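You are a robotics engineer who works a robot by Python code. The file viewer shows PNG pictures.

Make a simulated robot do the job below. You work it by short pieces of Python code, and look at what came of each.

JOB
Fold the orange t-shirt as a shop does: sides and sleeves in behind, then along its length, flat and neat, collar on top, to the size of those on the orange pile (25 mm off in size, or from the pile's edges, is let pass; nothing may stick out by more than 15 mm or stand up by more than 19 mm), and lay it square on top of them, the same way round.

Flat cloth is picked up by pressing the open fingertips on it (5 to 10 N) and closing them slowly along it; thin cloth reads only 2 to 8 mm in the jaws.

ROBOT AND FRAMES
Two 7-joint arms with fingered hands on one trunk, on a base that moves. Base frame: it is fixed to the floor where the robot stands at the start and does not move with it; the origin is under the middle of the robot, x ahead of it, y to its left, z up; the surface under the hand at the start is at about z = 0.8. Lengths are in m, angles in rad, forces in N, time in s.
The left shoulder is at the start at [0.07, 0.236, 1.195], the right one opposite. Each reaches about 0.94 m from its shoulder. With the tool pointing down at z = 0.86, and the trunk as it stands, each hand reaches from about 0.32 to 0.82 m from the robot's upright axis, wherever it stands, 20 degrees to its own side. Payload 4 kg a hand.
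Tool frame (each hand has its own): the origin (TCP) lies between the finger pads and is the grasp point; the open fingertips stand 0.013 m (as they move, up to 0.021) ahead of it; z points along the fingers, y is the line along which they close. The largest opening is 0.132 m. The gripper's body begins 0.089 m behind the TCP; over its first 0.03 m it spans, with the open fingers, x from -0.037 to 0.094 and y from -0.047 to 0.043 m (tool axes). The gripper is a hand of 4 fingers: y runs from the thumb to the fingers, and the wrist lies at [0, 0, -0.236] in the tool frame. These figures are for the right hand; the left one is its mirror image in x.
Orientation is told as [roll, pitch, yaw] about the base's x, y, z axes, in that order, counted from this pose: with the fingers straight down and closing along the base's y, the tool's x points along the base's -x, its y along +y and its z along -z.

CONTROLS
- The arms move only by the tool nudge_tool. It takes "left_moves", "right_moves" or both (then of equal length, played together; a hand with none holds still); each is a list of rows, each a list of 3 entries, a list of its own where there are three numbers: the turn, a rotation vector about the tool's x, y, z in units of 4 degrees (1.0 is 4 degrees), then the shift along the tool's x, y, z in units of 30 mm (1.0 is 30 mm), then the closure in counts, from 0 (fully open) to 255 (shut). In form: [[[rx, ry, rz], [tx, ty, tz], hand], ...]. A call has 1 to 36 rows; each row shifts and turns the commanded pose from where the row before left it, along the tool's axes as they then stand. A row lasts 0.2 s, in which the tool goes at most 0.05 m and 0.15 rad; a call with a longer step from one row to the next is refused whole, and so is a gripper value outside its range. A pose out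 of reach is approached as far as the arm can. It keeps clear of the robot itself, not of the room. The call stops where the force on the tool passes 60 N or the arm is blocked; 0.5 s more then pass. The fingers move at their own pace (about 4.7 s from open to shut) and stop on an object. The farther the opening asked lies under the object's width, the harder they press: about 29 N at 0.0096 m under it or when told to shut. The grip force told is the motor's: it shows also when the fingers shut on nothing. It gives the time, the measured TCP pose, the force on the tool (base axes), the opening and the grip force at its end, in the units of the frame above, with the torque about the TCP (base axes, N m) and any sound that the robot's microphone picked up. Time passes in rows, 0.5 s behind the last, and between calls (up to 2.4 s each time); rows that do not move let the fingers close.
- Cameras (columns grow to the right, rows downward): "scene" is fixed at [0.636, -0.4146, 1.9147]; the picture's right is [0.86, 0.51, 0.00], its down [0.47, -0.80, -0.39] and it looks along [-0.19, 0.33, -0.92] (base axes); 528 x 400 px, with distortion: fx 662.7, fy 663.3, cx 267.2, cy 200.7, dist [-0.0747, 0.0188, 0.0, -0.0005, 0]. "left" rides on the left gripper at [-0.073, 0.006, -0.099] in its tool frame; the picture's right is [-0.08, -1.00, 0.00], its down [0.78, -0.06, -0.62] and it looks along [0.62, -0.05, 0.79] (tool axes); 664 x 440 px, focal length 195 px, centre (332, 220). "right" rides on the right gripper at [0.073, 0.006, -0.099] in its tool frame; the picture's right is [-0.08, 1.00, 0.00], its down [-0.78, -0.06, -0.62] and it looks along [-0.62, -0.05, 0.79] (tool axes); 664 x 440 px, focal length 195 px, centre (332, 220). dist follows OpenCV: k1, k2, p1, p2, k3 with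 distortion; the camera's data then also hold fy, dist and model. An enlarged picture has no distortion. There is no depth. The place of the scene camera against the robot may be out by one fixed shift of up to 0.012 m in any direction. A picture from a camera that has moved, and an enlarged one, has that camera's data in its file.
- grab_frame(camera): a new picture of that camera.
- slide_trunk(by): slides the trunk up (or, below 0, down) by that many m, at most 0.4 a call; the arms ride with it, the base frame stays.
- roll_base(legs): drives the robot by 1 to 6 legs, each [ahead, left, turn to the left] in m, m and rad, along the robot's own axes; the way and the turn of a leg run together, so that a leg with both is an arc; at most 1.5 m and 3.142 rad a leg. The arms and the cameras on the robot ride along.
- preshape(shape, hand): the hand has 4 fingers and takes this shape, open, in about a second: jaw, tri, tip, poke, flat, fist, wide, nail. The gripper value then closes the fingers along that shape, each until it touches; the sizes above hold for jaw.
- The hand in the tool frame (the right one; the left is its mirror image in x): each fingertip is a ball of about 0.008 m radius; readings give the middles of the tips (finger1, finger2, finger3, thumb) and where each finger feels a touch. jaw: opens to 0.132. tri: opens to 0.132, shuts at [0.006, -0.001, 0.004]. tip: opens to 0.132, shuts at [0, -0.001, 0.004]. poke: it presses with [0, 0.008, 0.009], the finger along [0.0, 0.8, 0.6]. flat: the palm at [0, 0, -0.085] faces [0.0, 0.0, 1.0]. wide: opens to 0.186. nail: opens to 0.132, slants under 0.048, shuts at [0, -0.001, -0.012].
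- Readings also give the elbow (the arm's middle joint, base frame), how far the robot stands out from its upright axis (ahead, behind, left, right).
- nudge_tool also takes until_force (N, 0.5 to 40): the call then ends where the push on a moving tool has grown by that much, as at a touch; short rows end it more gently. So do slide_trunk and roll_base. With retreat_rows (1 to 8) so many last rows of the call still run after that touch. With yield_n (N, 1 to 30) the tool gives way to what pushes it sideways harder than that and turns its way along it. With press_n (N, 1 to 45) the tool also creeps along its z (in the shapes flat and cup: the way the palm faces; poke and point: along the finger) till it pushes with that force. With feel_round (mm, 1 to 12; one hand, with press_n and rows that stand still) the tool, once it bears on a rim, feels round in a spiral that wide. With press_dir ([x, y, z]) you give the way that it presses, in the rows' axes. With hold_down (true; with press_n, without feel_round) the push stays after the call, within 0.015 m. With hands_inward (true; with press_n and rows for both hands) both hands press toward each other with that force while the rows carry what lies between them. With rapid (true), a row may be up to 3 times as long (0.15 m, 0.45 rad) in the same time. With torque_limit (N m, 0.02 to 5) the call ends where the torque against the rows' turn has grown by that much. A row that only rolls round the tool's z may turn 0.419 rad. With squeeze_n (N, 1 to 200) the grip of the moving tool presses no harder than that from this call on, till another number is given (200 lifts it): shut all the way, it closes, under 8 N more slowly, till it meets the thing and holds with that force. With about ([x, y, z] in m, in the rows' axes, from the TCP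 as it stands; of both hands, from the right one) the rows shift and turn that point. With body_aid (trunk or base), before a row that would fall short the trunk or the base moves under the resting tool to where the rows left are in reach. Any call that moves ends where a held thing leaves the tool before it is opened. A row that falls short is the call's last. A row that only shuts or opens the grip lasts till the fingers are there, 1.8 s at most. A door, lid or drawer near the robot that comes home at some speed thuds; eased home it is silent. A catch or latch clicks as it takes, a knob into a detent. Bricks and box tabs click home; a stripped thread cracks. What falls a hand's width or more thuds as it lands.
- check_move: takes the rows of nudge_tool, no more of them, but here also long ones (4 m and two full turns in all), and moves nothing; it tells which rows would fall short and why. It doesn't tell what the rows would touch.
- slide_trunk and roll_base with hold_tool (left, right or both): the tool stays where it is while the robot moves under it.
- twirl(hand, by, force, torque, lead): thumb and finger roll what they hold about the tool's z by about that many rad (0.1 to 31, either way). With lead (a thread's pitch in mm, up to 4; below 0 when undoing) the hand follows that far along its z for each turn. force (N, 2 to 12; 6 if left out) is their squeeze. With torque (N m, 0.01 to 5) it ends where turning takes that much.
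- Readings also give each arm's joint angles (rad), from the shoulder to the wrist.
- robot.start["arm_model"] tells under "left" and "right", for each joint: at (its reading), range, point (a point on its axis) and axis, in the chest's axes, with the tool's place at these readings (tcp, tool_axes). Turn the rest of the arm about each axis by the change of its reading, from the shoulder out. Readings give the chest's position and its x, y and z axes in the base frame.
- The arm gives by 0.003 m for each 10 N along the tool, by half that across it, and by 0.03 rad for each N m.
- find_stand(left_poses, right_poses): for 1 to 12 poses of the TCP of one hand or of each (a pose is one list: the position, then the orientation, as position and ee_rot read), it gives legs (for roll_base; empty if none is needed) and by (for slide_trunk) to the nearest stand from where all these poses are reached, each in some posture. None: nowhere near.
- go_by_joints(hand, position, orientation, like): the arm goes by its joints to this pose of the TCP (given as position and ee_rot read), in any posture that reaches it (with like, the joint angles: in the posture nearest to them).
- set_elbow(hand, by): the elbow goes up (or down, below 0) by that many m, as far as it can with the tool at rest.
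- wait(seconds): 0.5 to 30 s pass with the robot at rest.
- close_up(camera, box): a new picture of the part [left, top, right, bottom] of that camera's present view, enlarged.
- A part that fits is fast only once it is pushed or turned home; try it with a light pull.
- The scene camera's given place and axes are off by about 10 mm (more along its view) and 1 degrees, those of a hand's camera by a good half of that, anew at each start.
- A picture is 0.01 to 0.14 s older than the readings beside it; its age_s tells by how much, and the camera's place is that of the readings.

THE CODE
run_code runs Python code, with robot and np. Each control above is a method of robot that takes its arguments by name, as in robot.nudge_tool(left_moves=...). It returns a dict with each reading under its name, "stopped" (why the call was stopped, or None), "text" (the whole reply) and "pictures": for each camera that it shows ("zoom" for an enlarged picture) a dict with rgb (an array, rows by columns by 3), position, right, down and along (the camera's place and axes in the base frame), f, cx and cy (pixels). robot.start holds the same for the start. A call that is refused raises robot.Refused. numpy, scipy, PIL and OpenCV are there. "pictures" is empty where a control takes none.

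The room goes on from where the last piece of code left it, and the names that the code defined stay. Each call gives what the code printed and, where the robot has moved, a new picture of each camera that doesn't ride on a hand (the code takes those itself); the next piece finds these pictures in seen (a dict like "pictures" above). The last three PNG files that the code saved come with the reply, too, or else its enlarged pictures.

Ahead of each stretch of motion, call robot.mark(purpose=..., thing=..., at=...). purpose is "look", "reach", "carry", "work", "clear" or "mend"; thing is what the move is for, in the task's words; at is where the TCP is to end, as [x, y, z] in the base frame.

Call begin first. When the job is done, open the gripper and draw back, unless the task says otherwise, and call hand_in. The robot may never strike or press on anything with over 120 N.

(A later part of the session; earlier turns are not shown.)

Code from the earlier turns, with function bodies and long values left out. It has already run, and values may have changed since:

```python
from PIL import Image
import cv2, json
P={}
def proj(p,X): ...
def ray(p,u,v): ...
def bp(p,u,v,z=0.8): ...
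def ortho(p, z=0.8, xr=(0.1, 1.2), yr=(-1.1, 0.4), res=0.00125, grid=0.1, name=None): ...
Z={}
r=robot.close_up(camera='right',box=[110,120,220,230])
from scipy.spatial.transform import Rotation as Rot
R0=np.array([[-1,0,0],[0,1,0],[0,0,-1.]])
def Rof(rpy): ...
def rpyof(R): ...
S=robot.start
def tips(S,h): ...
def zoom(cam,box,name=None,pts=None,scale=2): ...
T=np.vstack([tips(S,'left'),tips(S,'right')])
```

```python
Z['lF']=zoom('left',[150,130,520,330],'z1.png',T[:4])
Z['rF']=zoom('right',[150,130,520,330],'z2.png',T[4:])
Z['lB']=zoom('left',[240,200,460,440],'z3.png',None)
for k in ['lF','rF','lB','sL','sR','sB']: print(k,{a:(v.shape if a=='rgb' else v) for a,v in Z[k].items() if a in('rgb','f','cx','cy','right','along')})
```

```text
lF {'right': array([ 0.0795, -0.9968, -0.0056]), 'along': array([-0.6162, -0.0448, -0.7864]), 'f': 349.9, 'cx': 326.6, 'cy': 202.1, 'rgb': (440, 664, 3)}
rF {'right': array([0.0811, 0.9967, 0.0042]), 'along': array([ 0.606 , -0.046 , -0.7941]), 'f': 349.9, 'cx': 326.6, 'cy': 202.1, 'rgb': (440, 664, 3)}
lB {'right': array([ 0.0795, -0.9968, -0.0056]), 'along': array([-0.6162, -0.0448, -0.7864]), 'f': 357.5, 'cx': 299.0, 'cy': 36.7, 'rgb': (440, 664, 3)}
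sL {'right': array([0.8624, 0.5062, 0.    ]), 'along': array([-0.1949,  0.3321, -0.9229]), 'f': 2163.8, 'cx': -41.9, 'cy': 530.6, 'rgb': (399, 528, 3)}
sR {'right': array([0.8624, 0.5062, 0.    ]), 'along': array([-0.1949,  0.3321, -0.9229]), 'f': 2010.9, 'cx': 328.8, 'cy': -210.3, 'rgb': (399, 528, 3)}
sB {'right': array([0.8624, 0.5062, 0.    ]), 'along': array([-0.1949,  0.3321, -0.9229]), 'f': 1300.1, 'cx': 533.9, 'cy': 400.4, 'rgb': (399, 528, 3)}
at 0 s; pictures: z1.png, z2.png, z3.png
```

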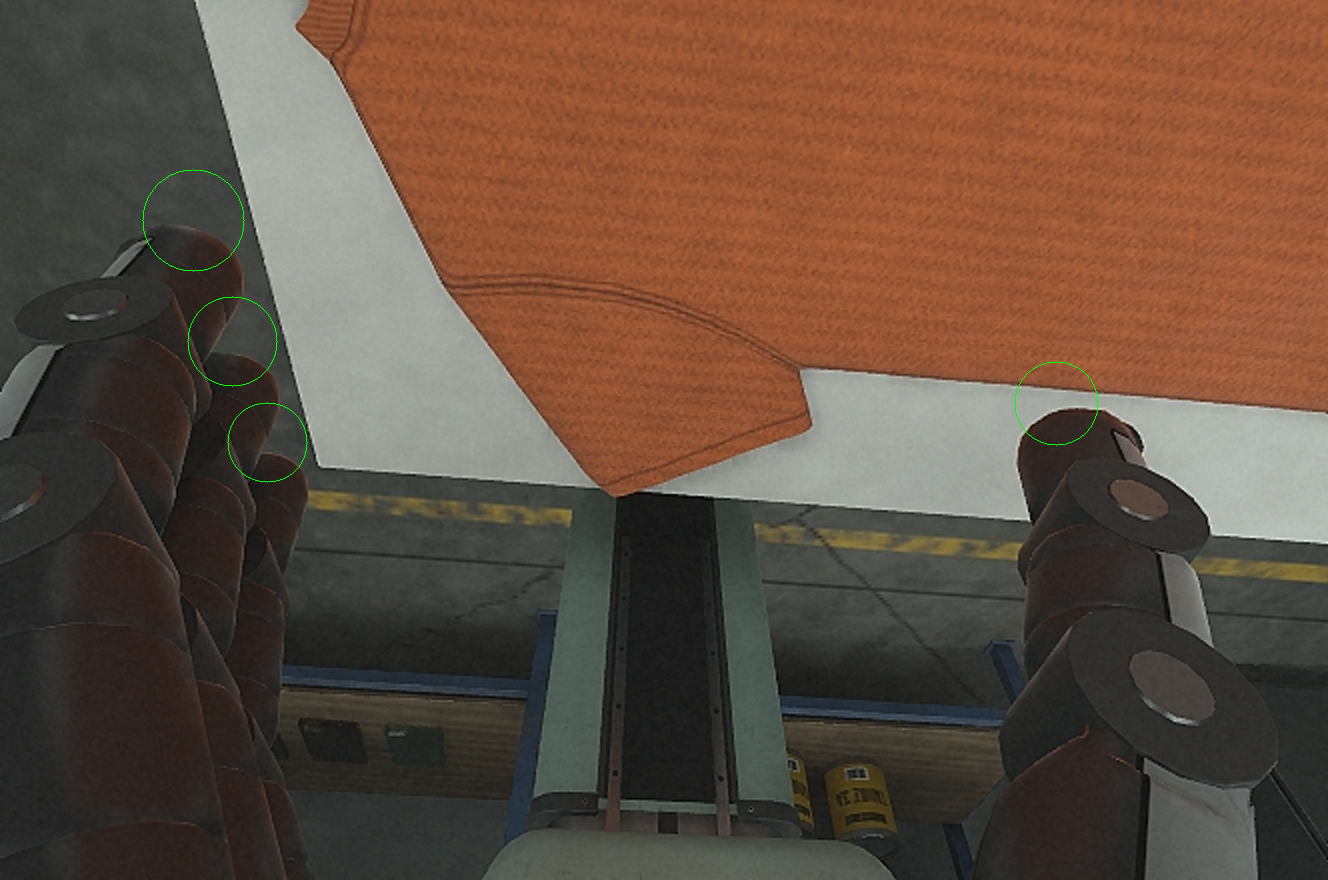

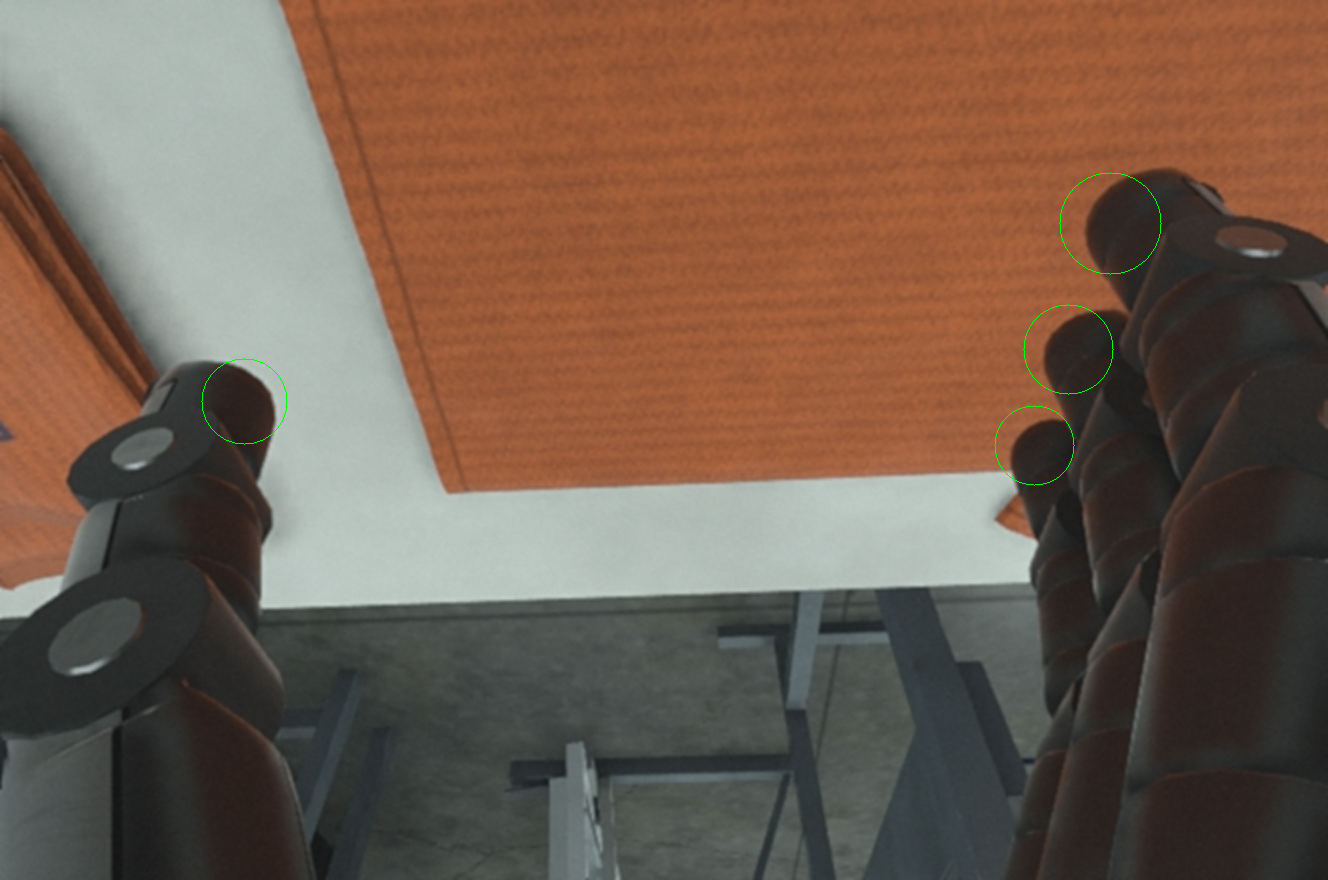

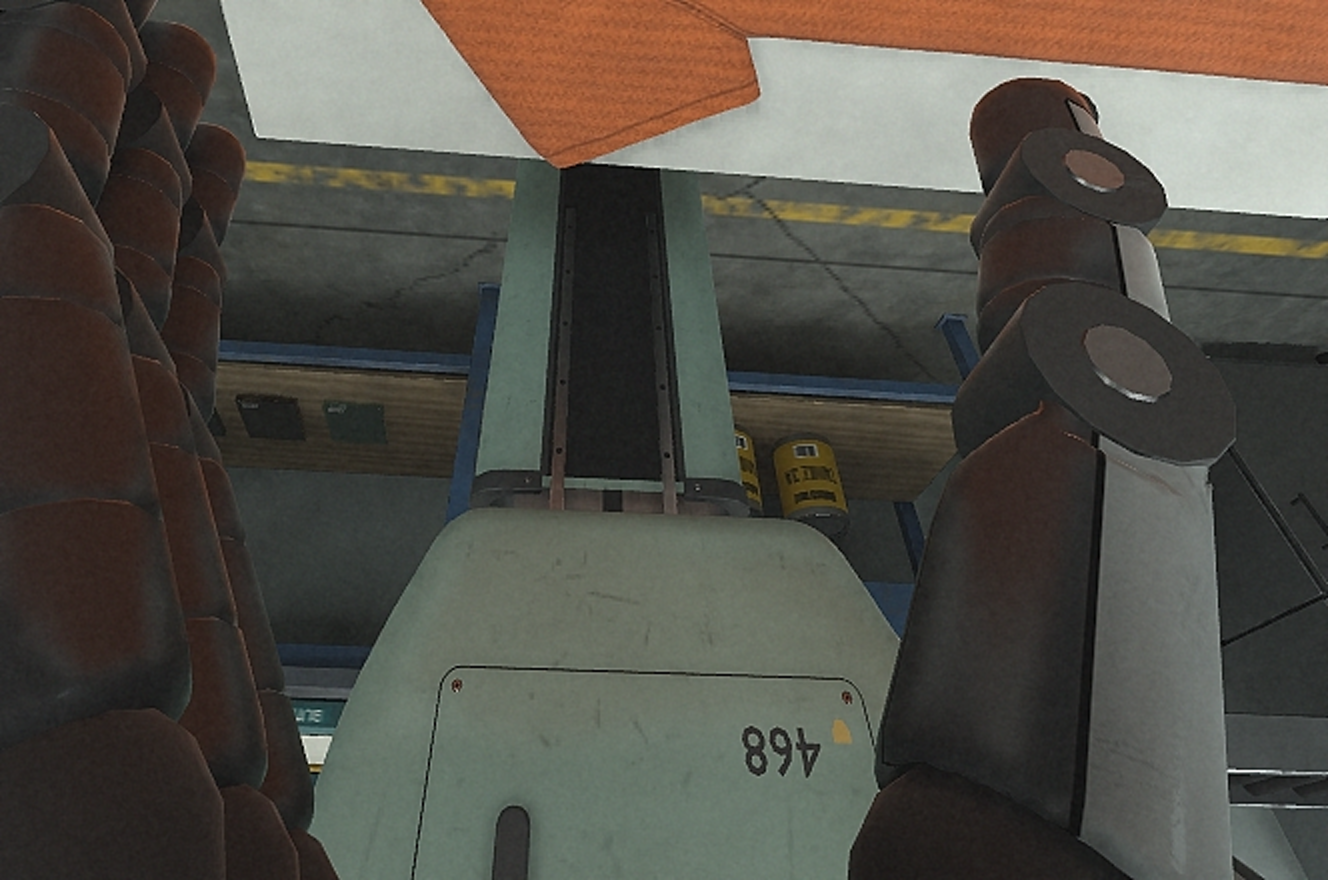

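```python
from scipy.optimize import least_squares
def corr(p,e):
    # e: shift (3, in camera axes) and rotation vector (3, in camera axes)
    C=np.stack([p['right'],p['down'],p['along']],1)
    U,_,Vt=np.linalg.svd(C); C=U@Vt
    C2=C@Rot.from_rotvec(e[3:]).as_matrix()
    q=dict(p); q['position']=p['position']+C@e[:3]; q['right'],q['down'],q['along']=C2.T
    return q
def h(u,v): return ((u+.5)/2-.5,(v+.5)/2-.5)
names=['collar','shoulder','sltop','slbot','armpit','hem']
def shirtpt(x,n,s):
    i=names.index(n); u,v=x['sh'][2*i:2*i+2]; c,sn=np.cos(x['th']),np.sin(x['th'])
    return np.array([x['cx']+c*s*u-sn*v, sn*s*u+c*v, x['z']+0.003])
def tabpt(x,a,b):
    c,sn=np.cos(x['tt']),np.sin(x['tt']); u=x['tab'][a]; v=x['tab'][2+b]
    return np.array([c*u-sn*v,sn*u+c*v,x['z']])
obs=[('scene',P['scene'],('t',0,0),h(513,59)),('scene',P['scene'],('sltop',-1),h(391,215)),('scene',P['scene'],('slbot',-1),h(389,366)),
('scene',P['scene'],('shoulder',-1),h(603,205)),('scene',P['scene'],('collar',-1),h(753,220)),('scene',P['scene'],('collar',1),h(899,292)),
('scene',P['scene'],('shoulder',1),h(1004,409)),('scene',P['scene'],('armpit',1),h(941,648)),('scene',P['scene'],('slbot',1),h(982,692)),('scene',P['scene'],('hem',-1),h(178,769)),
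('left',Z['lF'],('t',0,0),h(317,467)),('left',Z['lF'],('sltop',-1),h(617,498)),('left',Z['lF'],('slbot',-1),h(812,430)),('left',Z['lF'],('armpit',-1),h(801,367)),
('left',Z['lF'],('shoulder',-1),h(445,284)),('left',Z['lF'],('collar',-1),h(295,27)),('left',P['left'],('hem',-1),h(1077,447)),
('right',Z['rF'],('hem',1),h(447,493)),('right',Z['rF'],('slbot',1),h(994,519)),('right',P['right'],('collar',1),h(1243,331)),('right',P['right'],('t',1,1),h(141,565))]
tipobs=[('left',Z['lF'],T[0],h(188,280)),('left',Z['lF'],T[1],h(232,398)),('left',Z['lF'],T[2],h(267,493)),('left',Z['lF'],T[3],h(1065,452)),
('right',Z['rF'],T[4],h(1143,228)),('right',Z['rF'],T[5],h(1093,357)),('right',Z['rF'],T[6],h(1053,460)),('right',Z['rF'],T[7],h(228,405)),
('scene',Z['sL'],T[3],h(295,700)),('scene',Z['sL'],T[0],h(697,218)),('scene',Z['sR'],T[7],h(322,768))]
# points on lines: (cam,pic,(A,B),uv)
lobs=[('left',P['left'],(('t',0,0),('t',0,1)),h(1326,540)),('left',P['left'],(('t',0,0),('t',1,0)),h(352,2)),('left',P['left'],(('hem',-1),('hem',1)),h(1326,192)),
('right',P['right'],(('hem',-1),('hem',1)),h(385,2)),('right',Z['rF'],(('hem',1),('armpit',1)),h(1005,471)),('right',Z['rF'],(('t',1,0),('t',1,1)),h(1025,582)),('right',Z['rF'],(('t',1,0),('t',1,1)),h(270,608)),
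('right',P['right'],(('t',1,0),('t',0,0)),h(1326,292)),('right',P['right'],(('t',1,1),('t',0,1)),h(2,472)),
('scene',P['scene'],(('t',1,0),('t',0,0)),h(1054,322)),('scene',P['scene'],(('t',0,1),('t',0,0)),h(2,768)),('scene',P['scene'],(('hem',1),('armpit',1)),h(866,798))]
def unpack(v):
    return dict(E={'scene':v[0:6],'left':v[6:12],'right':v[12:18]},sh=v[18:30],cx=v[30],th=v[31],z=v[32],tab=v[33:37],tt=v[37])
def pt(x,k): return tabpt(x,k[1],k[2]) if k[0]=='t' else shirtpt(x,*k)
def res(v):
    x=unpack(v); r=[]
    for c,p,k,uv in obs:
        r+=list((proj(corr(p,x['E'][c]),pt(x,k))[0]-uv)/0.7)
    for c,p,X,uv in tipobs:
        r+=list((proj(corr(p,x['E'][c]),X)[0]-uv)/(3 if c!='scene' else 9))
    for c,p,(A,B),uv in lobs:
        q=corr(p,x['E'][c]); a,b=pt(x,A),pt(x,B); n=np.cross(a-q['position'],b-q['position']); n/=np.linalg.norm(n)
        d=ray(q,*uv); r.append(n@d/np.linalg.norm(d)*q['f']/0.5)
    r+=list(x['E']['scene']/np.array([.01,.01,.015,.012,.012,.012]))
    for c in['left','right']: r+=list(x['E'][c]/np.array([.005]*3+[.009]*3))
    r.append((x['z']-0.8)/0.01)
    return np.array(r)
v0=np.r_[np.zeros(18),[.077,.257,.212,.198,.38,.088,.296,-.051,.25,-.034,.25,-.446],.56,0,.8,[.185,.94,.305,-1.3],0]
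sol=least_squares(res,v0,loss='soft_l1',x_scale=0.01); X=unpack(sol.x)
np.set_printoptions(precision=4,suppress=True,linewidth=160)
print(X); print(np.round(res(sol.x),1))
sd=np.sqrt(np.diag(np.linalg.inv(sol.jac.T@sol.jac))); print(unpack(sd))
E=X['E']
for n in names: print(n,shirtpt(X,n,-1),shirtpt(X,n,1))
for a in(0,1):
  for b in(0,1): print(tabpt(X,a,b))
```

```text
{'E': {'scene': array([-0.0079,  0.0083, -0.0091, -0.0055, -0.0095,  0.0275]), 'left': array([ 0.0003, -0.0094,  0.0024, -0.0018, -0.0083,  0.007 ]), 'right': array([-0.0004, -0.0043,  0.006 , -0.0225, -0.0009,  0.0007])}, 'sh': array([ 0.0762,  0.2264,  0.21  ,  0.1664,  0.3826,  0.0518,  0.2974, -0.0807,  0.2495, -0.0621,  0.2483, -0.476 ]), 'cx': np.float64(0.5562404688256303), 'th': np.float64(-0.028889654499254423), 'z': np.float64(0.8015952153236484), 'tab': array([ 0.1788,  0.936 ,  0.2909, -1.1249]), 'tt': np.float64(-0.031096761821393353)}
[ 0.8 -0.8 -0.8  1.3 -0.4 -0.4  0.2  0.5  1.2 -0.1 -0.3 -0.5  0.2 -0.1 -0.6 -1.2  0.5  1.3  0.2  0.7  1.3 -0.  -1.  -0.2 -0.1 -2.3  0.3  1.5 -0.1  0.2  0.2
  0.1 -0.5  0.7  0.5  0.   0.2 -0.6 -0.3  0.9  0.2 -0.3  0.1 -0.1 -0.5 -0.4 -0.  -0.1  0.8 -0.2 -0.  -0.6 -0.1 -0.3  0.  -1.  -0.1  0.8  0.1 -0.2 -0.1  0.2
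  0.2 -0.9 -0.1  0.7  0.1 -0.3 -0.5 -0.   0.1 -0.2  0.5  0.3  0.   0.5 -0.8  0.8 -0.6 -0.5 -0.8  2.3  0.1 -1.9  0.5 -0.2 -0.9  0.8 -0.1 -0.9  1.2 -2.5 -0.1
  0.1  0.2]
{'E': {'scene': array([0.0063, 0.0057, 0.0054, 0.0046, 0.0054, 0.0046]), 'left': array([0.0012, 0.0008, 0.0012, 0.0044, 0.0046, 0.004 ]), 'right': array([0.0008, 0.0009, 0.0009, 0.0049, 0.0037, 0.0036])}, 'sh': array([0.001 , 0.0027, 0.0017, 0.0023, 0.0032, 0.0022, 0.0022, 0.0011, 0.002 , 0.0013, 0.0021, 0.0026]), 'cx': np.float64(0.001359506970144395), 'th': np.float64(0.004596968026040539), 'z': np.float64(0.0036467930795340284), 'tab': array([0.0032, 0.0037, 0.0033, 0.0142]), 'tt': np.float64(0.004953658987489906)}
collar [0.4866 0.2285 0.8046] [0.639  0.2241 0.8046]
shoulder [0.3511 0.1724 0.8046] [0.771  0.1603 0.8046]
sltop [0.1753 0.0628 0.8046] [0.9402 0.0407 0.8046]
slbot [ 0.2566 -0.0721  0.8046] [ 0.8512 -0.0893  0.8046]
armpit [ 0.3051 -0.0549  0.8046] [ 0.8038 -0.0693  0.8046]
hem [ 0.2943 -0.4686  0.8046] [ 0.7907 -0.483   0.8046]
[0.1877 0.2852 0.8016]
[ 0.1437 -1.1299  0.8016]
[0.9446 0.2617 0.8016]
[ 0.9005 -1.1535  0.8016]
at 0 s; pictures: none, as the robot has not moved
```

```python
def cp(c,p): return corr(p,E[c])
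def tri(obs):
    A=np.zeros((3,3)); b=np.zeros(3)
    for p,uv in obs:
        d=ray(p,*uv); d/=np.linalg.norm(d); M=np.eye(3)-np.outer(d,d); A+=M; b+=M@p['position']
    Xp=np.linalg.solve(A,b); return Xp,[np.round(proj(p,Xp)[0]-uv,1) for p,uv in obs]
a=cp('scene',Z['sB']); b=cp('left',Z['lB'])
print('screw',tri([(a,h(380,304)),(b,h(847,697))]))
def plane(p,u1,u2):
    n=np.cross(ray(p,*u1),ray(p,*u2)); n/=np.linalg.norm(n); return n,n@p['position']
for (s1,s2),(l1,l2) in [(((228,378),(462,775)),((660,170),(684,480))),(((432,337),(585,680)),((561,168),(541,470)))]:
    n1,d1=plane(a,h(*s1),h(*s2)); n2,d2=plane(b,h(*l1),h(*l2))
    print([np.linalg.solve(np.array([n1,n2,[0,0,1]]),[d1,d2,z]) for z in(0.5,0.8)])
for xx in (0.05,0.1,0.14):
    d=ray(b,*h(600,510)); print('chest bottom',b['position']+d*(xx-b['position'][0])/d[0])
print('base',[bp(a,*h(*u),z=z) for u in[(700,490),(738,505),(643,622)] for z in(0.2,0.3)])
q=cp('right',Z['pile0'])
ortho(q,z=0.835,xr=(0.4,0.95),yr=(-1.05,-0.5),res=0.0006,grid=0.05,name='z3.png')
ortho(q,z=0.804,xr=(0.4,0.95),yr=(-1.05,-0.5),res=0.0006,grid=0.05,name='z2.png')
print(q['position'])
```

```text
screw (array([ 0.1333, -0.0893,  1.0975]), [array([-0., -0.]), array([ 0., -0.])])
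[array([-0.0621, -0.0566,  0.5   ]), array([-0.0613, -0.0553,  0.8   ])]
[array([-0.0638,  0.0645,  0.5   ]), array([-0.0621,  0.0642,  0.8   ])]
chest bottom [0.05   0.0225 0.99  ]
chest bottom [0.1    0.0259 1.0086]
chest bottom [0.14   0.0286 1.0234]
base [array([-0.1056,  0.2603,  0.2   ]), array([-0.0625,  0.2203,  0.3   ]), array([-0.0735,  0.2632,  0.2   ]), array([-0.0324,  0.223 ,  0.3   ]), array([-0.0834,  0.1462,  0.2   ]), array([-0.0417,  0.1128,  0.3   ])]
[ 0.444  -0.3089  1.1538]
at 0 s; pictures: z3.png, z2.png
```

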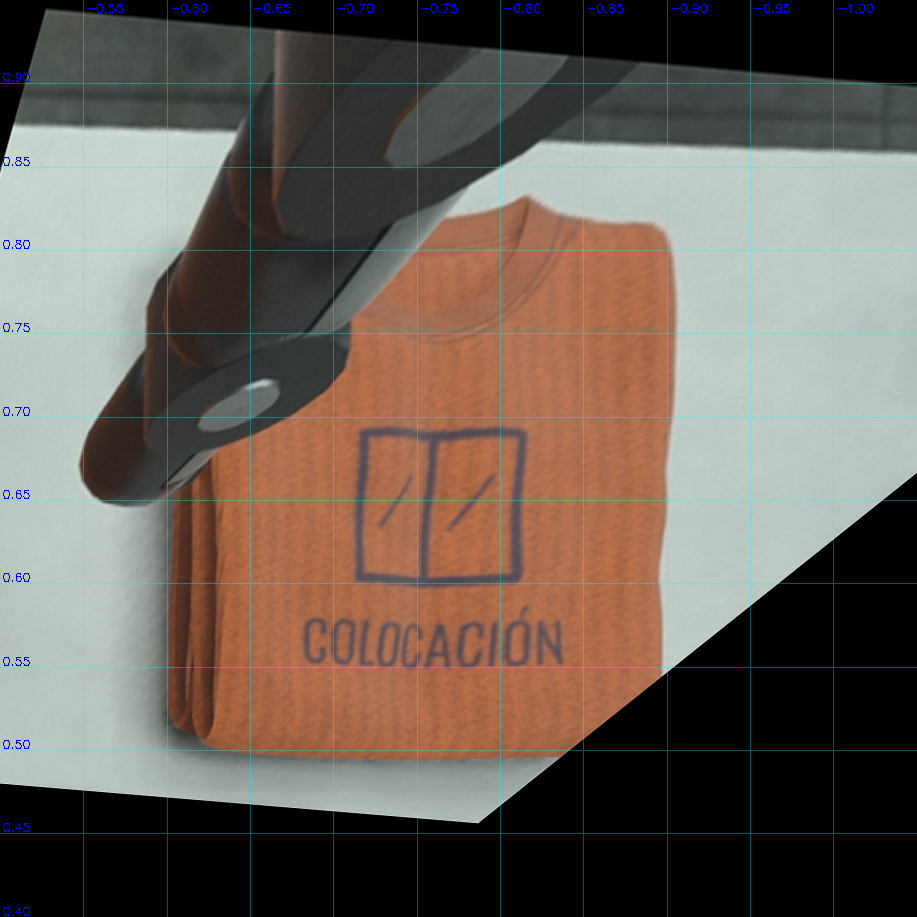

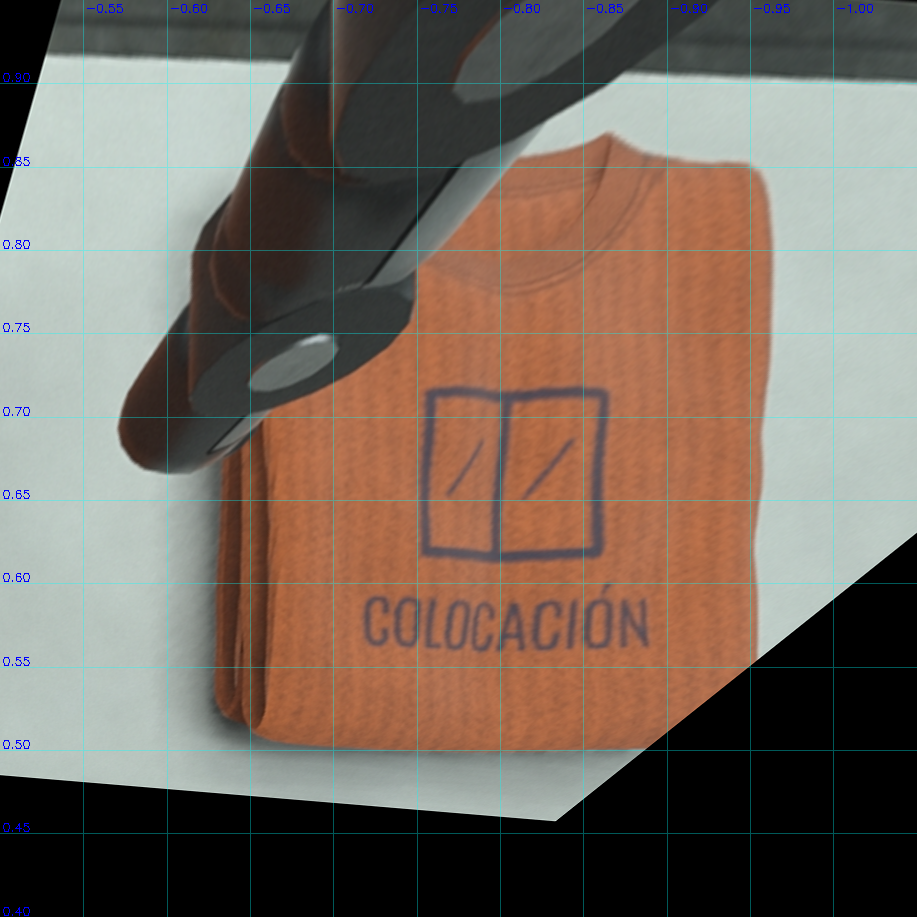

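```python
from scipy.spatial.transform import Slerp
TH=float(X['th']); CX=float(X['cx']); ZT=0.8016
eu=np.array([np.cos(TH),np.sin(TH),0]); ev=np.array([-np.sin(TH),np.cos(TH),0]); ez=np.array([0,0,1.])
def W(u,v,z): return np.array([CX,0,0])+u*eu+v*ev+z*ez
def UV(p): d=np.asarray(p)-np.array([CX,0,0]); return np.array([d@eu,d@ev,d[2]])
def Ry(yaw,tilt=0,axis=None):
    R=Rof([0,0,yaw])
    if tilt: R=Rot.from_rotvec((ev if axis is None else np.asarray(axis))*tilt).as_matrix()@R
    return R
def pose(S,hd): return np.array(S[hd+'_position']),Rof(S[hd+'_ee_rot'])
def rows_from(p0,Rr,path):
    rows=[]; p,R=p0,Rr
    for q,Q,g in path:
        rv=Rot.from_matrix(R.T@Q).as_rotvec(); t=R.T@(q-p)
        rows.append([[float(a) for a in rv/np.radians(4)],[float(a) for a in t/0.03],int(round(g))]); p,R=q,Q
    return rows
def chk(S,L=None,R_=None,off=(0,0,0),byaw=0):
    kw={}
    B=Rot.from_rotvec([0,0,-byaw]).as_matrix()
    for hd,pa in(('left',L),('right',R_)):
        if pa: kw[hd+'_moves']=rows_from(*pose(S,hd),[(B@(q-np.array(off)),B@Q,g) for q,Q,g in pa])
    r=robot.check_move(**kw); return r['text']
Y=np.pi/2+TH
def arc(u0,u1,v,H,n=6,t1=0,z0=0.815,z1=0.825):
    return [(W((u0+u1)/2+(u0-u1)/2*np.cos(f),v,z0+(z1-z0)*f/np.pi+H*np.sin(f)),Ry(Y,t1*f/np.pi),180) for f in np.linspace(0,np.pi,n)]
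for bx in(-0.06,-0.1,-0.14):
  for t1 in (0,0.35):
    print(bx,t1,chk(S,[(W(-.34,.045,.9),Ry(Y),180)]+arc(-.33,.05,.045,.13,t1=t1),[(W(-.22,-.45,.9),Ry(Y),180)]+arc(-.2,-.08,-.45,.05,t1=t1),off=(bx,-.2,0)))
for bx in(0.1,0.14,0.18):
    print(bx,chk(S,[(W(.34,.045,.9),Ry(Y),180)]+arc(.345,-.05,.045,.13,t1=-.35),[(W(.22,-.45,.9),Ry(Y),180)]+arc(.22,.08,-.45,.05,t1=-.35),off=(bx,-.2,0)))
```

```text
-0.06 0 left hand would fall short: row 1, 2, 3 (row 1: joint 4, 5 at its end (1 is at the shoulder); short by 0.108 m and 0.471 rad; another posture of the arm reaches the last pose; with body_aid the robot looks for a place from which the rows are in reach)
left fingertips at the last pose, as now bent (base frame): [[0.593, 0.27, 0.821], [0.593, 0.247, 0.821], [0.592, 0.224, 0.821], [0.743, 0.242, 0.822]]
right fingertips at the last pose, as now bent (base frame): [[0.448, -0.267, 0.821], [0.448, -0.244, 0.821], [0.449, -0.221, 0.821], [0.597, -0.249, 0.822]]
-0.06 0.35 left hand would fall short: row 1, 2, 3, 7 (row 1: joint 4, 5 at its end (1 is at the shoulder); short by 0.108 m and 0.471 rad; another posture of the arm reaches the last pose; with body_aid the robot looks for a place from which the rows are in reach)
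right hand would fall short: row 6, 7 (row 6: joint 1, 2 at its end (1 is at the shoulder); short by 0.021 m and 0.035 rad; another posture of the arm reaches the last pose; with body_aid the robot looks for a place from which the rows are in reach)
left fingertips at the last pose, as now bent (base frame): [[0.596, 0.27, 0.846], [0.595, 0.247, 0.846], [0.595, 0.224, 0.846], [0.737, 0.242, 0.796]]
right fingertips at the last pose, as now bent (base frame): [[0.45, -0.268, 0.847], [0.451, -0.245, 0.847], [0.452, -0.222, 0.847], [0.591, -0.249, 0.797]]
-0.1 0 left hand would fall short: row 1, 2 (row 1: joint 4, 5 at its end (1 is at the shoulder); short by 0.048 m and 0.227 rad; another posture of the arm reaches the last pose; with body_aid the robot looks for a place from which the rows are in reach)
right hand would fall short: row 7 (row 7: joint 1, 2 at its end (1 is at the shoulder); short by 0.021 m and 0.0 rad; another posture of the arm reaches the last pose; with body_aid the robot looks for a place from which the rows are in reach)
left fingertips at the last pose, as now bent (base frame): [[0.633, 0.27, 0.821], [0.633, 0.247, 0.821], [0.632, 0.224, 0.821], [0.783, 0.242, 0.822]]
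right fingertips at the last pose, as now bent (base frame): [[0.488, -0.267, 0.821], [0.488, -0.244, 0.821], [0.489, -0.221, 0.821], [0.637, -0.249, 0.822]]
-0.1 0.35 left hand would fall short: row 1, 2, 6, 7 (row 1: joint 4, 5 at its end (1 is at the shoulder); short by 0.048 m and 0.227 rad; no clear posture reaches the last pose from here; it does with the base 0.1 m ahead and 0.0 to the left; it does with the tool turned by [-0.017, -0.524, 0.0] rad about the base axes; with body_aid the robot looks for a place from which the rows are in reach)
right hand would fall short: row 5, 6, 7 (row 5: joint 1, 2 at its end (1 is at the shoulder); short by 0.01 m and 0.017 rad; another posture of the arm reaches the last pose; with body_aid the robot looks for a place from which the rows are in reach)
left fingertips at the last pose, as now bent (base frame): [[0.636, 0.27, 0.846], [0.635, 0.247, 0.846], [0.635, 0.224, 0.846], [0.777, 0.242, 0.796]]
right fingertips at the last pose, as now bent (base frame): [[0.49, -0.268, 0.847], [0.491, -0.245, 0.847], [0.492, -0.222, 0.847], [0.631, -0.249, 0.797]]
-0.14 0 left hand would fall short: row 7 (row 7: joint 3 at its end (1 is at the shoulder); short by 0.042 m and 0.0 rad; another posture of the arm reaches the last pose; with body_aid the robot looks for a place from which the rows are in reach)
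right hand would fall short: row 6, 7 (row 6: joint 1, 2 at its end (1 is at the shoulder); short by 0.028 m and 0.0 rad; another posture of the arm reaches the last pose; with body_aid the robot looks for a place from which the rows are in reach)
left fingertips at the last pose, as now bent (base frame): [[0.673, 0.27, 0.821], [0.673, 0.247, 0.821], [0.672, 0.224, 0.821], [0.823, 0.242, 0.822]]
right fingertips at the last pose, as now bent (base frame): [[0.528, -0.268, 0.821], [0.528, -0.245, 0.821], [0.529, -0.222, 0.821], [0.677, -0.249, 0.822]]
-0.14 0.35 left hand would fall short: row 6, 7 (row 6: joint 3, 5 at its end (1 is at the shoulder); short by 0.075 m and 0.052 rad; no clear posture reaches the last pose from here; it does with the base 0.2 m ahead and 0.0 to the left; it does with the tool turned by [-0.017, -0.524, 0.0] rad about the base axes; with body_aid the robot looks for a place from which the rows are in reach)
right hand would fall short: row 5, 6, 7 (row 5: joint 1, 2 at its end (1 is at the shoulder); short by 0.036 m and 0.07 rad; another posture of the arm reaches the last pose; with body_aid the robot looks for a place from which the rows are in reach)
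left fingertips at the last pose, as now bent (base frame): [[0.676, 0.27, 0.846], [0.675, 0.247, 0.846], [0.675, 0.224, 0.846], [0.817, 0.242, 0.796]]
right fingertips at the last pose, as now bent (base frame): [[0.53, -0.268, 0.847], [0.531, -0.245, 0.847], [0.532, -0.222, 0.847], [0.671, -0.249, 0.797]]
0.1 left hand would fall short: row 1, 2, 3 (row 1: joint 3 at its end (1 is at the shoulder); short by 0.098 m and 0.367 rad; another posture of the arm reaches the last pose; with body_aid the robot looks for a place from which the rows are in reach)
right hand would fall short: row 1, 2, 3, 4 (row 1: joint 1, 2 at its end (1 is at the shoulder); short by 0.076 m and 0.506 rad; another posture of the arm reaches the last pose; with body_aid the robot looks for a place from which the rows are in reach)
left fingertips at the last pose, as now bent (base frame): [[0.34, 0.273, 0.795], [0.339, 0.25, 0.795], [0.338, 0.227, 0.796], [0.479, 0.245, 0.848]]
right fingertips at the last pose, as now bent (base frame): [[0.454, -0.272, 0.796], [0.454, -0.249, 0.796], [0.455, -0.226, 0.796], [0.594, -0.253, 0.848]]
0.14 left hand would fall short: row 1, 2, 3, 7 (row 1: joint 3 at its end (1 is at the shoulder); short by 0.043 m and 0.175 rad; the last pose is in reach with the trunk moved by 0.05 m; with body_aid the robot looks for a place from which the rows are in reach)
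right hand would fall short: row 1, 2, 3, 4 (row 1: joint 1, 2 at its end (1 is at the shoulder); short by 0.032 m and 0.227 rad; another posture of the arm reaches the last pose; with body_aid the robot looks for a place from which the rows are in reach)
left fingertips at the last pose, as now bent (base frame): [[0.3, 0.272, 0.795], [0.299, 0.25, 0.795], [0.298, 0.227, 0.795], [0.439, 0.245, 0.848]]
right fingertips at the last pose, as now bent (base frame): [[0.414, -0.272, 0.796], [0.414, -0.249, 0.796], [0.415, -0.226, 0.796], [0.554, -0.253, 0.848]]
0.18 left hand would fall short: row 6, 7 (row 6: joint 4, 5 at its end (1 is at the shoulder); short by 0.038 m and 0.035 rad; the last pose is in reach with the trunk moved by 0.1 m; with body_aid the robot looks for a place from which the rows are in reach)
right hand would fall short: row 2, 3 (row 2: joint 1, 2 at its end (1 is at the shoulder); short by 0.064 m and 0.0 rad; another posture of the arm reaches the last pose; with body_aid the robot looks for a place from which the rows are in reach)
left fingertips at the last pose, as now bent (base frame): [[0.26, 0.273, 0.795], [0.259, 0.25, 0.795], [0.258, 0.227, 0.795], [0.399, 0.245, 0.848]]
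right fingertips at the last pose, as now bent (base frame): [[0.374, -0.272, 0.796], [0.374, -0.249, 0.796], [0.375, -0.226, 0.796], [0.514, -0.253, 0.848]]
at 0 s; pictures: scene
```

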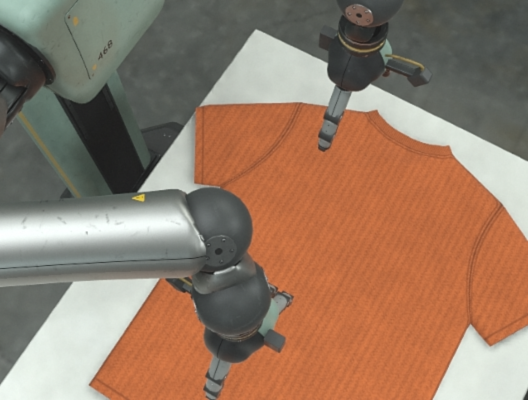

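```python
AM=robot.start['arm_model']
def rodr(a,t):
    K=np.array([[0,-a[2],a[1]],[a[2],0,-a[0]],[-a[1],a[0],0]]); return np.eye(3)+np.sin(t)*K+(1-np.cos(t))*K@K
MD={}
for hd in AM:
    m=AM[hd]; ax=np.array(m['axis']); ax/=np.linalg.norm(ax,axis=1)[:,None]
    Rt=np.array(m['tool_axes']).T; U,_,Vt=np.linalg.svd(Rt)
    MD[hd]=dict(at=np.array(m['at']),lo=np.array(m['range'])[:,0],hi=np.array(m['range'])[:,1],pt=np.array(m['point']),ax=ax,tcp=np.array(m['tcp']),R=U@Vt)
def fk(hd,q,jac=False):
    m=MD[hd]; R=np.eye(3); t=np.zeros(3); pts=[];axs=[]
    for i in range(7):
        pts.append(R@m['pt'][i]+t); axs.append(R@m['ax'][i])
        Ri=rodr(m['ax'][i],q[i]-m['at'][i]); t=t+R@(m['pt'][i]-Ri@m['pt'][i]); R=R@Ri
    p=R@m['tcp']+t; Q=R@m['R']; pts=np.array(pts); axs=np.array(axs)
    if jac: return p,Q,np.vstack([np.cross(axs,p-pts).T,axs.T]),pts
    return p,Q,pts
def ik(hd,p,Q,q0,it=60,center=0.0):
    m=MD[hd]; q=np.array(q0,float); mid=(m['lo']+m['hi'])/2; half=(m['hi']-m['lo'])/2
    for k in range(it):
        a,A,J,_=fk(hd,q,True); e=np.r_[p-a,0.3*Rot.from_matrix(Q@A.T).as_rotvec()]; J=J*np.array([1,1,1,.3,.3,.3])[:,None]
        if np.linalg.norm(e)<2e-4 and (center==0 or k>15): break
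        free=np.ones(7)
        for _ in range(3):
            Jf=J*free; Jp=Jf.T@np.linalg.inv(Jf@Jf.T+2e-4*np.eye(6)); dq=Jp@e
            if center and k<it-8:
                s=(q-mid)/half; dq=dq-free*((np.eye(7)-np.linalg.pinv(Jf)@Jf)@(center*s**5))
            bad=((q>=m['hi']-1e-6)&(dq>0))|((q<=m['lo']+1e-6)&(dq<0))
            if not bad.any(): break
            free[bad]=0
        dq*=min(1,0.3/max(1e-9,np.abs(dq).max())); q=np.clip(q+dq,m['lo'],m['hi'])
    a,A,_=fk(hd,q); return q,np.linalg.norm(np.r_[p-a,0.3*Rot.from_matrix(Q@A.T).as_rotvec()])
def tochest(p,Q,base):
    bx,by,yaw,cz=base; B=Rot.from_rotvec([0,0,-yaw]).as_matrix()
    return B@(p-np.array([bx,by,cz]))-np.array([0.006,-0.003,0]),B@Q
def marg(hd,q): m=MD[hd]; return np.minimum(q-m['lo'],m['hi']-q)
rng=np.random.default_rng(0)
def sols(hd,p,Q,base,n=25):
    m=MD[hd]; pc,Qc=tochest(p,Q,base); out=[]
    for _ in range(n):
        q,e=ik(hd,pc,Qc,m['lo']+(m['hi']-m['lo'])*rng.uniform(.1,.9,7),it=80,center=0.3)
        if e<1e-3 and not any(np.abs(q-o).max()<0.35 for o in out): out.append(q)
    return sorted(out,key=lambda q:-marg(hd,q).min())
for hd,p in(('left',W(-.34,.045,.82)),('left',W(.05,.045,.82)),('right',W(-.22,-.45,.82))):
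    print(hd,p)
    for q in sols(hd,p,Ry(Y),(-.13,-.2,0,1.194))[:6]: print('  ',np.round(q,2),round(marg(hd,q).min(),2),'elbow',np.round(fk(hd,q)[2][3],2))
for hd in MD: print(np.round(fk(hd,np.array([0,0,0,0,0,0,0.]))[2],3))
```

```text
left [0.2177 0.0548 0.82  ]
   [ 1.64  1.04 -1.9   2.39 -1.36 -0.17 -0.28] 0.11 elbow [0.27 0.52 0.  ]
   [-0.94  2.43  0.46  2.41 -0.79 -0.1  -0.22] 0.11 elbow [0.3  0.45 0.14]
left [0.6075 0.0435 0.82  ]
   [ 1.15 -0.06 -0.05  0.44  0.84 -1.59  2.35] 0.34 elbow [ 0.4   0.21 -0.11]
right [ 0.3233 -0.4435  0.82  ]
   [ 1.69  0.85 -1.94  2.03 -1.28 -0.05 -0.39] 0.18 elbow [ 0.32 -0.48  0.02]
   [-1.08  2.48  0.67  2.07 -0.89  0.08 -0.28] 0.07 elbow [ 0.33 -0.43  0.11]
[[ 0.066  0.163  0.   ]
 [ 0.066  0.237  0.   ]
 [ 0.066  0.236 -0.104]
 [ 0.098  0.236 -0.347]
 [ 0.068  0.236 -0.627]
 [ 0.068  0.236 -0.706]
 [ 0.068  0.236 -0.761]]
[[ 0.066 -0.161  0.001]
 [ 0.066 -0.234  0.001]
 [ 0.066 -0.234 -0.104]
 [ 0.099 -0.235 -0.347]
 [ 0.068 -0.235 -0.627]
 [ 0.068 -0.235 -0.705]
 [ 0.069 -0.235 -0.76 ]]
at 0 s; pictures: none, as the robot has not moved
```

```python
for hd in MD:
    p,Q,J,pts=fk(hd,np.zeros(7),True); print(hd,np.round(J[3:].T,2).tolist(),p,np.round(Q,2).tolist())
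    MD[hd]['ax0']=np.round(J[3:].T); MD[hd]['Q0']=Q; MD[hd]['S']=pts[1]; MD[hd]['E0']=pts[3]; MD[hd]['W0']=pts[5]; MD[hd]['wl']=np.linalg.norm(p-pts[5])
def wrap(a): return (a+np.pi)%(2*np.pi)-np.pi
def allsol(hd,pc,Qc,n=72):
    m=MD[hd]; A=m['ax0']; Wp=pc-Qc[:,2]*m['wl']; d=Wp-m['S']; D=np.linalg.norm(d)
    u=m['E0']-m['S']; f=m['W0']-m['E0']
    q4s=np.linspace(0.22,m['hi'][3],60); Ds=np.array([np.linalg.norm(u+rodr(A[3],t)@f) for t in q4s]) if 'Ds' not in m else m['Ds']; m['Ds']=Ds
    if D>Ds[0] or D<Ds[-1]: return np.zeros((0,7)),np.zeros((0,3))
    q4=np.interp(-D,-Ds,q4s); R4=rodr(A[3],q4); w=u+R4@f; w/=np.linalg.norm(w); dn=d/D
    c=np.cross(w,dn); Ra=Rot.from_rotvec(c/np.linalg.norm(c)*np.arccos(np.clip(w@dn,-1,1)))
    Rs=Rot.from_rotvec(np.linspace(0,2*np.pi,n,endpoint=False)[:,None]*dn)*Ra
    e=Rs.as_euler('YXZ'); sg=np.array([A[0][1],A[1][0],A[2][2]])
    Rw=(Rs*Rot.from_matrix(R4)).inv()*Rot.from_matrix(Qc@m['Q0'].T); g=Rw.as_euler('ZYZ'); sw=np.array([A[4][2],A[5][1],A[6][2]])
    el=m['S']+Rs.apply(u); out=[];els=[]
    for e_ in(e,np.c_[e[:,0]+np.pi,np.pi-e[:,1],e[:,2]+np.pi]):
        for g_ in(g,np.c_[g[:,0]+np.pi,-g[:,1],g[:,2]+np.pi]):
            q=wrap(np.c_[e_*sg,np.full(n,q4),g_*sw]); ok=((q>m['lo'])&(q<m['hi'])).all(1); out.append(q[ok]); els.append(el[ok])
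    return np.vstack(out),np.vstack(els)
def fams(hd,p,Q,base):
    q,el=allsol(hd,*tochest(p,Q,base)); m=MD[hd]; o={}
    for a,e in zip(q,el):
        k=('hi' if a[1]>np.pi/2 else 'lo')+('+' if a[5]>0 else '-')+('o' if a[2]<=0 else 'i'); mg=marg(hd,a).min()
        if k not in o or mg>o[k][0]: o[k]=(mg,a,e)
    return o
import warnings; warnings.filterwarnings('ignore')
for cz in(1.194,1.30,1.38):
  for hd in('left','right'):
    s=1 if hd=='left' else -1
    for x in(0.35,0.45,0.55,0.65,0.72):
        o=fams(hd,np.array([x,s*.25,.82]),Ry(Y),(0,0,0,cz))
        print(cz,hd,x,' | '.join(f"{k} {v[0]:.2f} {np.round(v[1],1).tolist()}" for k,v in sorted(o.items(),key=lambda t:-t[1][0])[:3]))
```

```text
left [[0.0, -1.0, 0.0], [1.0, -0.0, 0.0], [-0.0, 0.0, 1.0], [0.0, -1.0, 0.0], [1.0, 0.0, 0.0], [0.0, -1.0, 0.0], [-0.0, 0.0, 1.0]] [ 0.069   0.2356 -0.942 ] [[-0.0, 1.0, 0.0], [1.0, 0.0, -0.0], [-0.0, 0.0, -1.0]]
right [[0.0, -1.0, 0.0], [-1.0, -0.0, -0.0], [0.0, -0.0, -1.0], [0.0, -1.0, 0.0], [-1.0, -0.0, -0.0], [0.0, -1.0, 0.0], [0.0, -0.0, -1.0]] [ 0.0692 -0.2352 -0.9417] [[-0.0, 1.0, 0.0], [1.0, 0.0, -0.0], [-0.0, 0.0, -1.0]]
1.194 left 0.35 lo-o 0.10 [0.0, 0.9, -0.4, 2.4, 0.0, -1.9, -2.3] | lo+o 0.10 [0.0, 0.9, -0.4, 2.4, 0.0, 1.9, 0.8] | hi-i 0.10 [-1.0, 2.1, 0.4, 2.4, 0.0, -0.9, -1.8]
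1.194 left 0.45 lo-o 0.40 [0.7, 1.1, -1.0, 2.1, 0.0, -1.6, -2.2] | lo+o 0.40 [0.7, 1.1, -1.0, 2.1, 0.0, 1.6, 0.9] | hi-i 0.14 [-1.0, 2.4, 0.5, 2.1, 0.0, -0.8, -2.1]
1.194 left 0.55 lo+o 0.70 [1.4, 0.9, -1.7, 1.8, 0.0, 1.3, 0.8] | lo-o 0.70 [1.5, 0.9, -1.9, 1.8, 0.0, -1.2, -2.3] | hi-i 0.03 [-1.1, 2.5, 0.5, 1.8, 0.0, -0.8, -2.4]
1.194 left 0.65 lo+o 0.74 [1.5, 0.7, -1.8, 1.3, 0.0, 1.3, 0.6] | lo-o 0.47 [1.5, 0.7, -1.8, 1.3, 0.0, -1.3, -2.5] | lo+i 0.10 [0.7, -0.3, 0.4, 1.3, 0.0, 1.9, -0.4]
1.194 left 0.72 lo+o 0.71 [1.5, 0.5, -1.8, 0.9, 0.0, 1.3, 0.4] | lo-o 0.26 [1.4, 0.5, -1.7, 0.9, 0.0, -1.3, -2.7] | lo+i 0.24 [0.9, -0.2, 0.4, 0.9, 0.0, 1.8, -0.2]
1.194 right 0.35 lo-o 0.10 [1.8, 1.2, -2.3, 2.4, 0.0, -1.2, -1.8] | lo+o 0.10 [1.8, 1.2, -2.3, 2.4, 0.0, 1.2, 1.3] | hi-i 0.10 [-0.9, 2.4, 0.3, 2.4, 0.0, -0.7, -1.7]
1.194 right 0.45 lo-o 0.40 [1.7, 1.0, -2.1, 2.1, 0.0, -1.2, -2.0] | lo+o 0.40 [1.7, 1.0, -2.1, 2.1, 0.0, 1.2, 1.1] | hi-i 0.13 [-1.0, 2.4, 0.5, 2.1, 0.0, -0.8, -2.0]
1.194 right 0.55 lo-o 0.70 [1.5, 0.9, -1.9, 1.8, 0.0, -1.2, -2.2] | lo+o 0.70 [1.5, 0.9, -1.9, 1.8, 0.0, 1.2, 0.9] | hi-i 0.03 [-1.1, 2.5, 0.5, 1.8, 0.0, -0.8, -2.3]
1.194 right 0.65 lo+o 0.74 [1.5, 0.7, -1.8, 1.3, 0.0, 1.3, 0.7] | lo-o 0.54 [1.5, 0.7, -1.8, 1.3, 0.0, -1.3, -2.5] | lo-i 0.10 [0.7, -0.3, 0.4, 1.3, 0.0, -1.9, 2.8]
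1.194 right 0.72 lo+o 0.71 [1.5, 0.5, -1.8, 0.9, 0.0, 1.3, 0.5] | lo-o 0.32 [1.4, 0.5, -1.7, 0.9, 0.0, -1.3, -2.7] | lo+i 0.23 [0.9, -0.1, 0.3, 0.9, 0.0, 1.8, -0.1]
1.3 left 0.35 lo-o 0.29 [-0.2, 0.7, -0.3, 2.2, 0.0, -1.7, -2.5] | lo+o 0.29 [-0.2, 0.7, -0.3, 2.2, 0.0, 1.7, 0.6] | lo-i 0.10 [-0.3, -0.3, 0.2, 2.2, 0.0, -1.9, 2.8]
1.3 left 0.45 lo-o 0.57 [0.6, 1.0, -1.1, 1.9, 0.0, -1.4, -2.3] | lo+o 0.57 [0.6, 1.0, -1.1, 1.9, 0.0, 1.4, 0.9] | lo-i 0.10 [0.0, -0.3, 0.2, 1.9, 0.0, -1.9, 2.8]
1.3 left 0.55 lo+o 0.84 [1.2, 0.8, -1.7, 1.6, 0.0, 1.2, 0.8] | lo-o 0.68 [1.3, 0.8, -1.8, 1.6, 0.0, -1.1, -2.3] | lo+i 0.16 [0.3, -0.2, 0.3, 1.6, 0.0, 1.8, -0.3]
1.3 left 0.65 lo+o 0.83 [1.2, 0.6, -1.7, 1.1, 0.0, 1.2, 0.5] | lo-o 0.42 [1.3, 0.6, -1.9, 1.1, 0.0, -1.1, -2.6] | lo+i 0.29 [0.6, -0.1, 0.2, 1.1, 0.0, 1.7, -0.1]
1.3 left 0.72 lo+o 0.57 [1.0, 0.2, -0.7, 0.6, 0.0, 1.4, 0.1] | lo+i 0.40 [0.9, 0.0, 0.1, 0.6, 0.0, 1.5, -0.1] | lo-i 0.18 [1.4, -0.2, 2.3, 0.6, 0.0, -1.0, 2.8]
1.3 right 0.35 lo-o 0.29 [1.4, 1.1, -2.2, 2.2, 0.0, -1.0, -1.8] | lo+o 0.29 [1.4, 1.1, -2.2, 2.2, 0.0, 1.0, 1.3] | lo+i 0.10 [-0.3, -0.2, 0.1, 2.2, 0.0, 1.9, -0.2]
1.3 right 0.45 lo-o 0.57 [1.3, 1.0, -1.9, 1.9, 0.0, -1.1, -2.0] | lo+o 0.57 [1.3, 1.0, -1.9, 1.9, 0.0, 1.1, 1.1] | lo-i 0.11 [0.0, -0.3, 0.2, 1.9, 0.0, -1.9, 2.9]
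1.3 right 0.55 lo+o 0.84 [1.2, 0.8, -1.7, 1.6, 0.0, 1.2, 0.9] | lo-o 0.73 [1.3, 0.8, -1.8, 1.6, 0.0, -1.1, -2.3] | lo+i 0.17 [0.3, -0.2, 0.3, 1.6, 0.0, 1.8, -0.2]
1.3 right 0.65 lo+o 0.83 [1.2, 0.6, -1.7, 1.1, 0.0, 1.2, 0.6] | lo-o 0.48 [1.3, 0.6, -1.9, 1.1, 0.0, -1.1, -2.5] | lo+i 0.29 [0.6, -0.1, 0.2, 1.1, 0.0, 1.7, -0.1]
1.3 right 0.72 lo+o 0.57 [1.3, 0.3, -1.9, 0.6, 0.0, 1.1, 0.3] | lo+i 0.39 [0.9, -0.0, 0.1, 0.6, 0.0, 1.5, -0.0] | lo-o 0.19 [1.2, 0.3, -1.7, 0.6, 0.0, -1.2, -2.8]
1.38 left 0.35 lo-o 0.49 [-0.1, 0.7, -0.5, 2.0, 0.0, -1.5, -2.5] | lo+o 0.49 [-0.1, 0.7, -0.5, 2.0, 0.0, 1.5, 0.6] | lo+i 0.31 [-0.3, -0.1, 0.1, 2.0, 0.0, 1.7, -0.1]
1.38 left 0.45 lo-o 0.75 [0.9, 0.9, -1.6, 1.8, 0.0, -1.1, -2.2] | lo+o 0.75 [0.6, 0.9, -1.3, 1.8, 0.0, 1.2, 0.8] | lo+i 0.29 [-0.0, -0.0, 0.1, 1.8, 0.0, 1.7, -0.1]
1.38 left 0.55 lo+o 0.90 [1.0, 0.8, -1.6, 1.4, 0.0, 1.1, 0.7] | lo-o 0.64 [1.2, 0.7, -1.9, 1.4, 0.0, -0.9, -2.4] | lo+i 0.35 [0.3, -0.0, 0.1, 1.4, 0.0, 1.7, -0.1]
1.38 left 0.65 lo+o 0.87 [1.0, 0.5, -1.5, 0.9, 0.0, 1.1, 0.4] | lo+i 0.43 [0.6, 0.0, 0.0, 0.9, 0.0, 1.5, -0.0] | lo-o 0.31 [1.2, 0.5, -1.9, 0.9, 0.0, -1.0, -2.7]
1.38 left 0.72 
1.38 right 0.35 lo-o 0.49 [1.1, 1.0, -2.1, 2.0, 0.0, -1.0, -1.8] | lo+o 0.49 [1.1, 1.0, -2.1, 2.0, 0.0, 1.0, 1.3] | lo+i 0.32 [-0.3, -0.1, 0.1, 2.0, 0.0, 1.7, -0.1]
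1.38 right 0.45 lo-o 0.75 [1.0, 0.9, -1.7, 1.8, 0.0, -1.1, -2.1] | lo+o 0.75 [1.0, 0.9, -1.7, 1.8, 0.0, 1.1, 1.0] | lo+i 0.29 [-0.0, -0.1, 0.1, 1.8, 0.0, 1.7, -0.1]
1.38 right 0.55 lo+o 0.90 [1.0, 0.7, -1.6, 1.4, 0.0, 1.1, 0.8] | lo-o 0.70 [1.1, 0.7, -1.8, 1.4, 0.0, -1.0, -2.3] | lo+i 0.35 [0.3, -0.0, 0.1, 1.4, 0.0, 1.7, -0.0]
1.38 right 0.65 lo+o 0.87 [1.1, 0.5, -1.7, 0.9, 0.0, 1.1, 0.5] | lo+i 0.42 [0.6, 0.0, 0.0, 0.9, 0.0, 1.5, 0.0] | lo-o 0.38 [1.2, 0.5, -1.9, 0.9, 0.0, -1.0, -2.6]
1.38 right 0.72
at 0 s; pictures: none, as the robot has not moved
```

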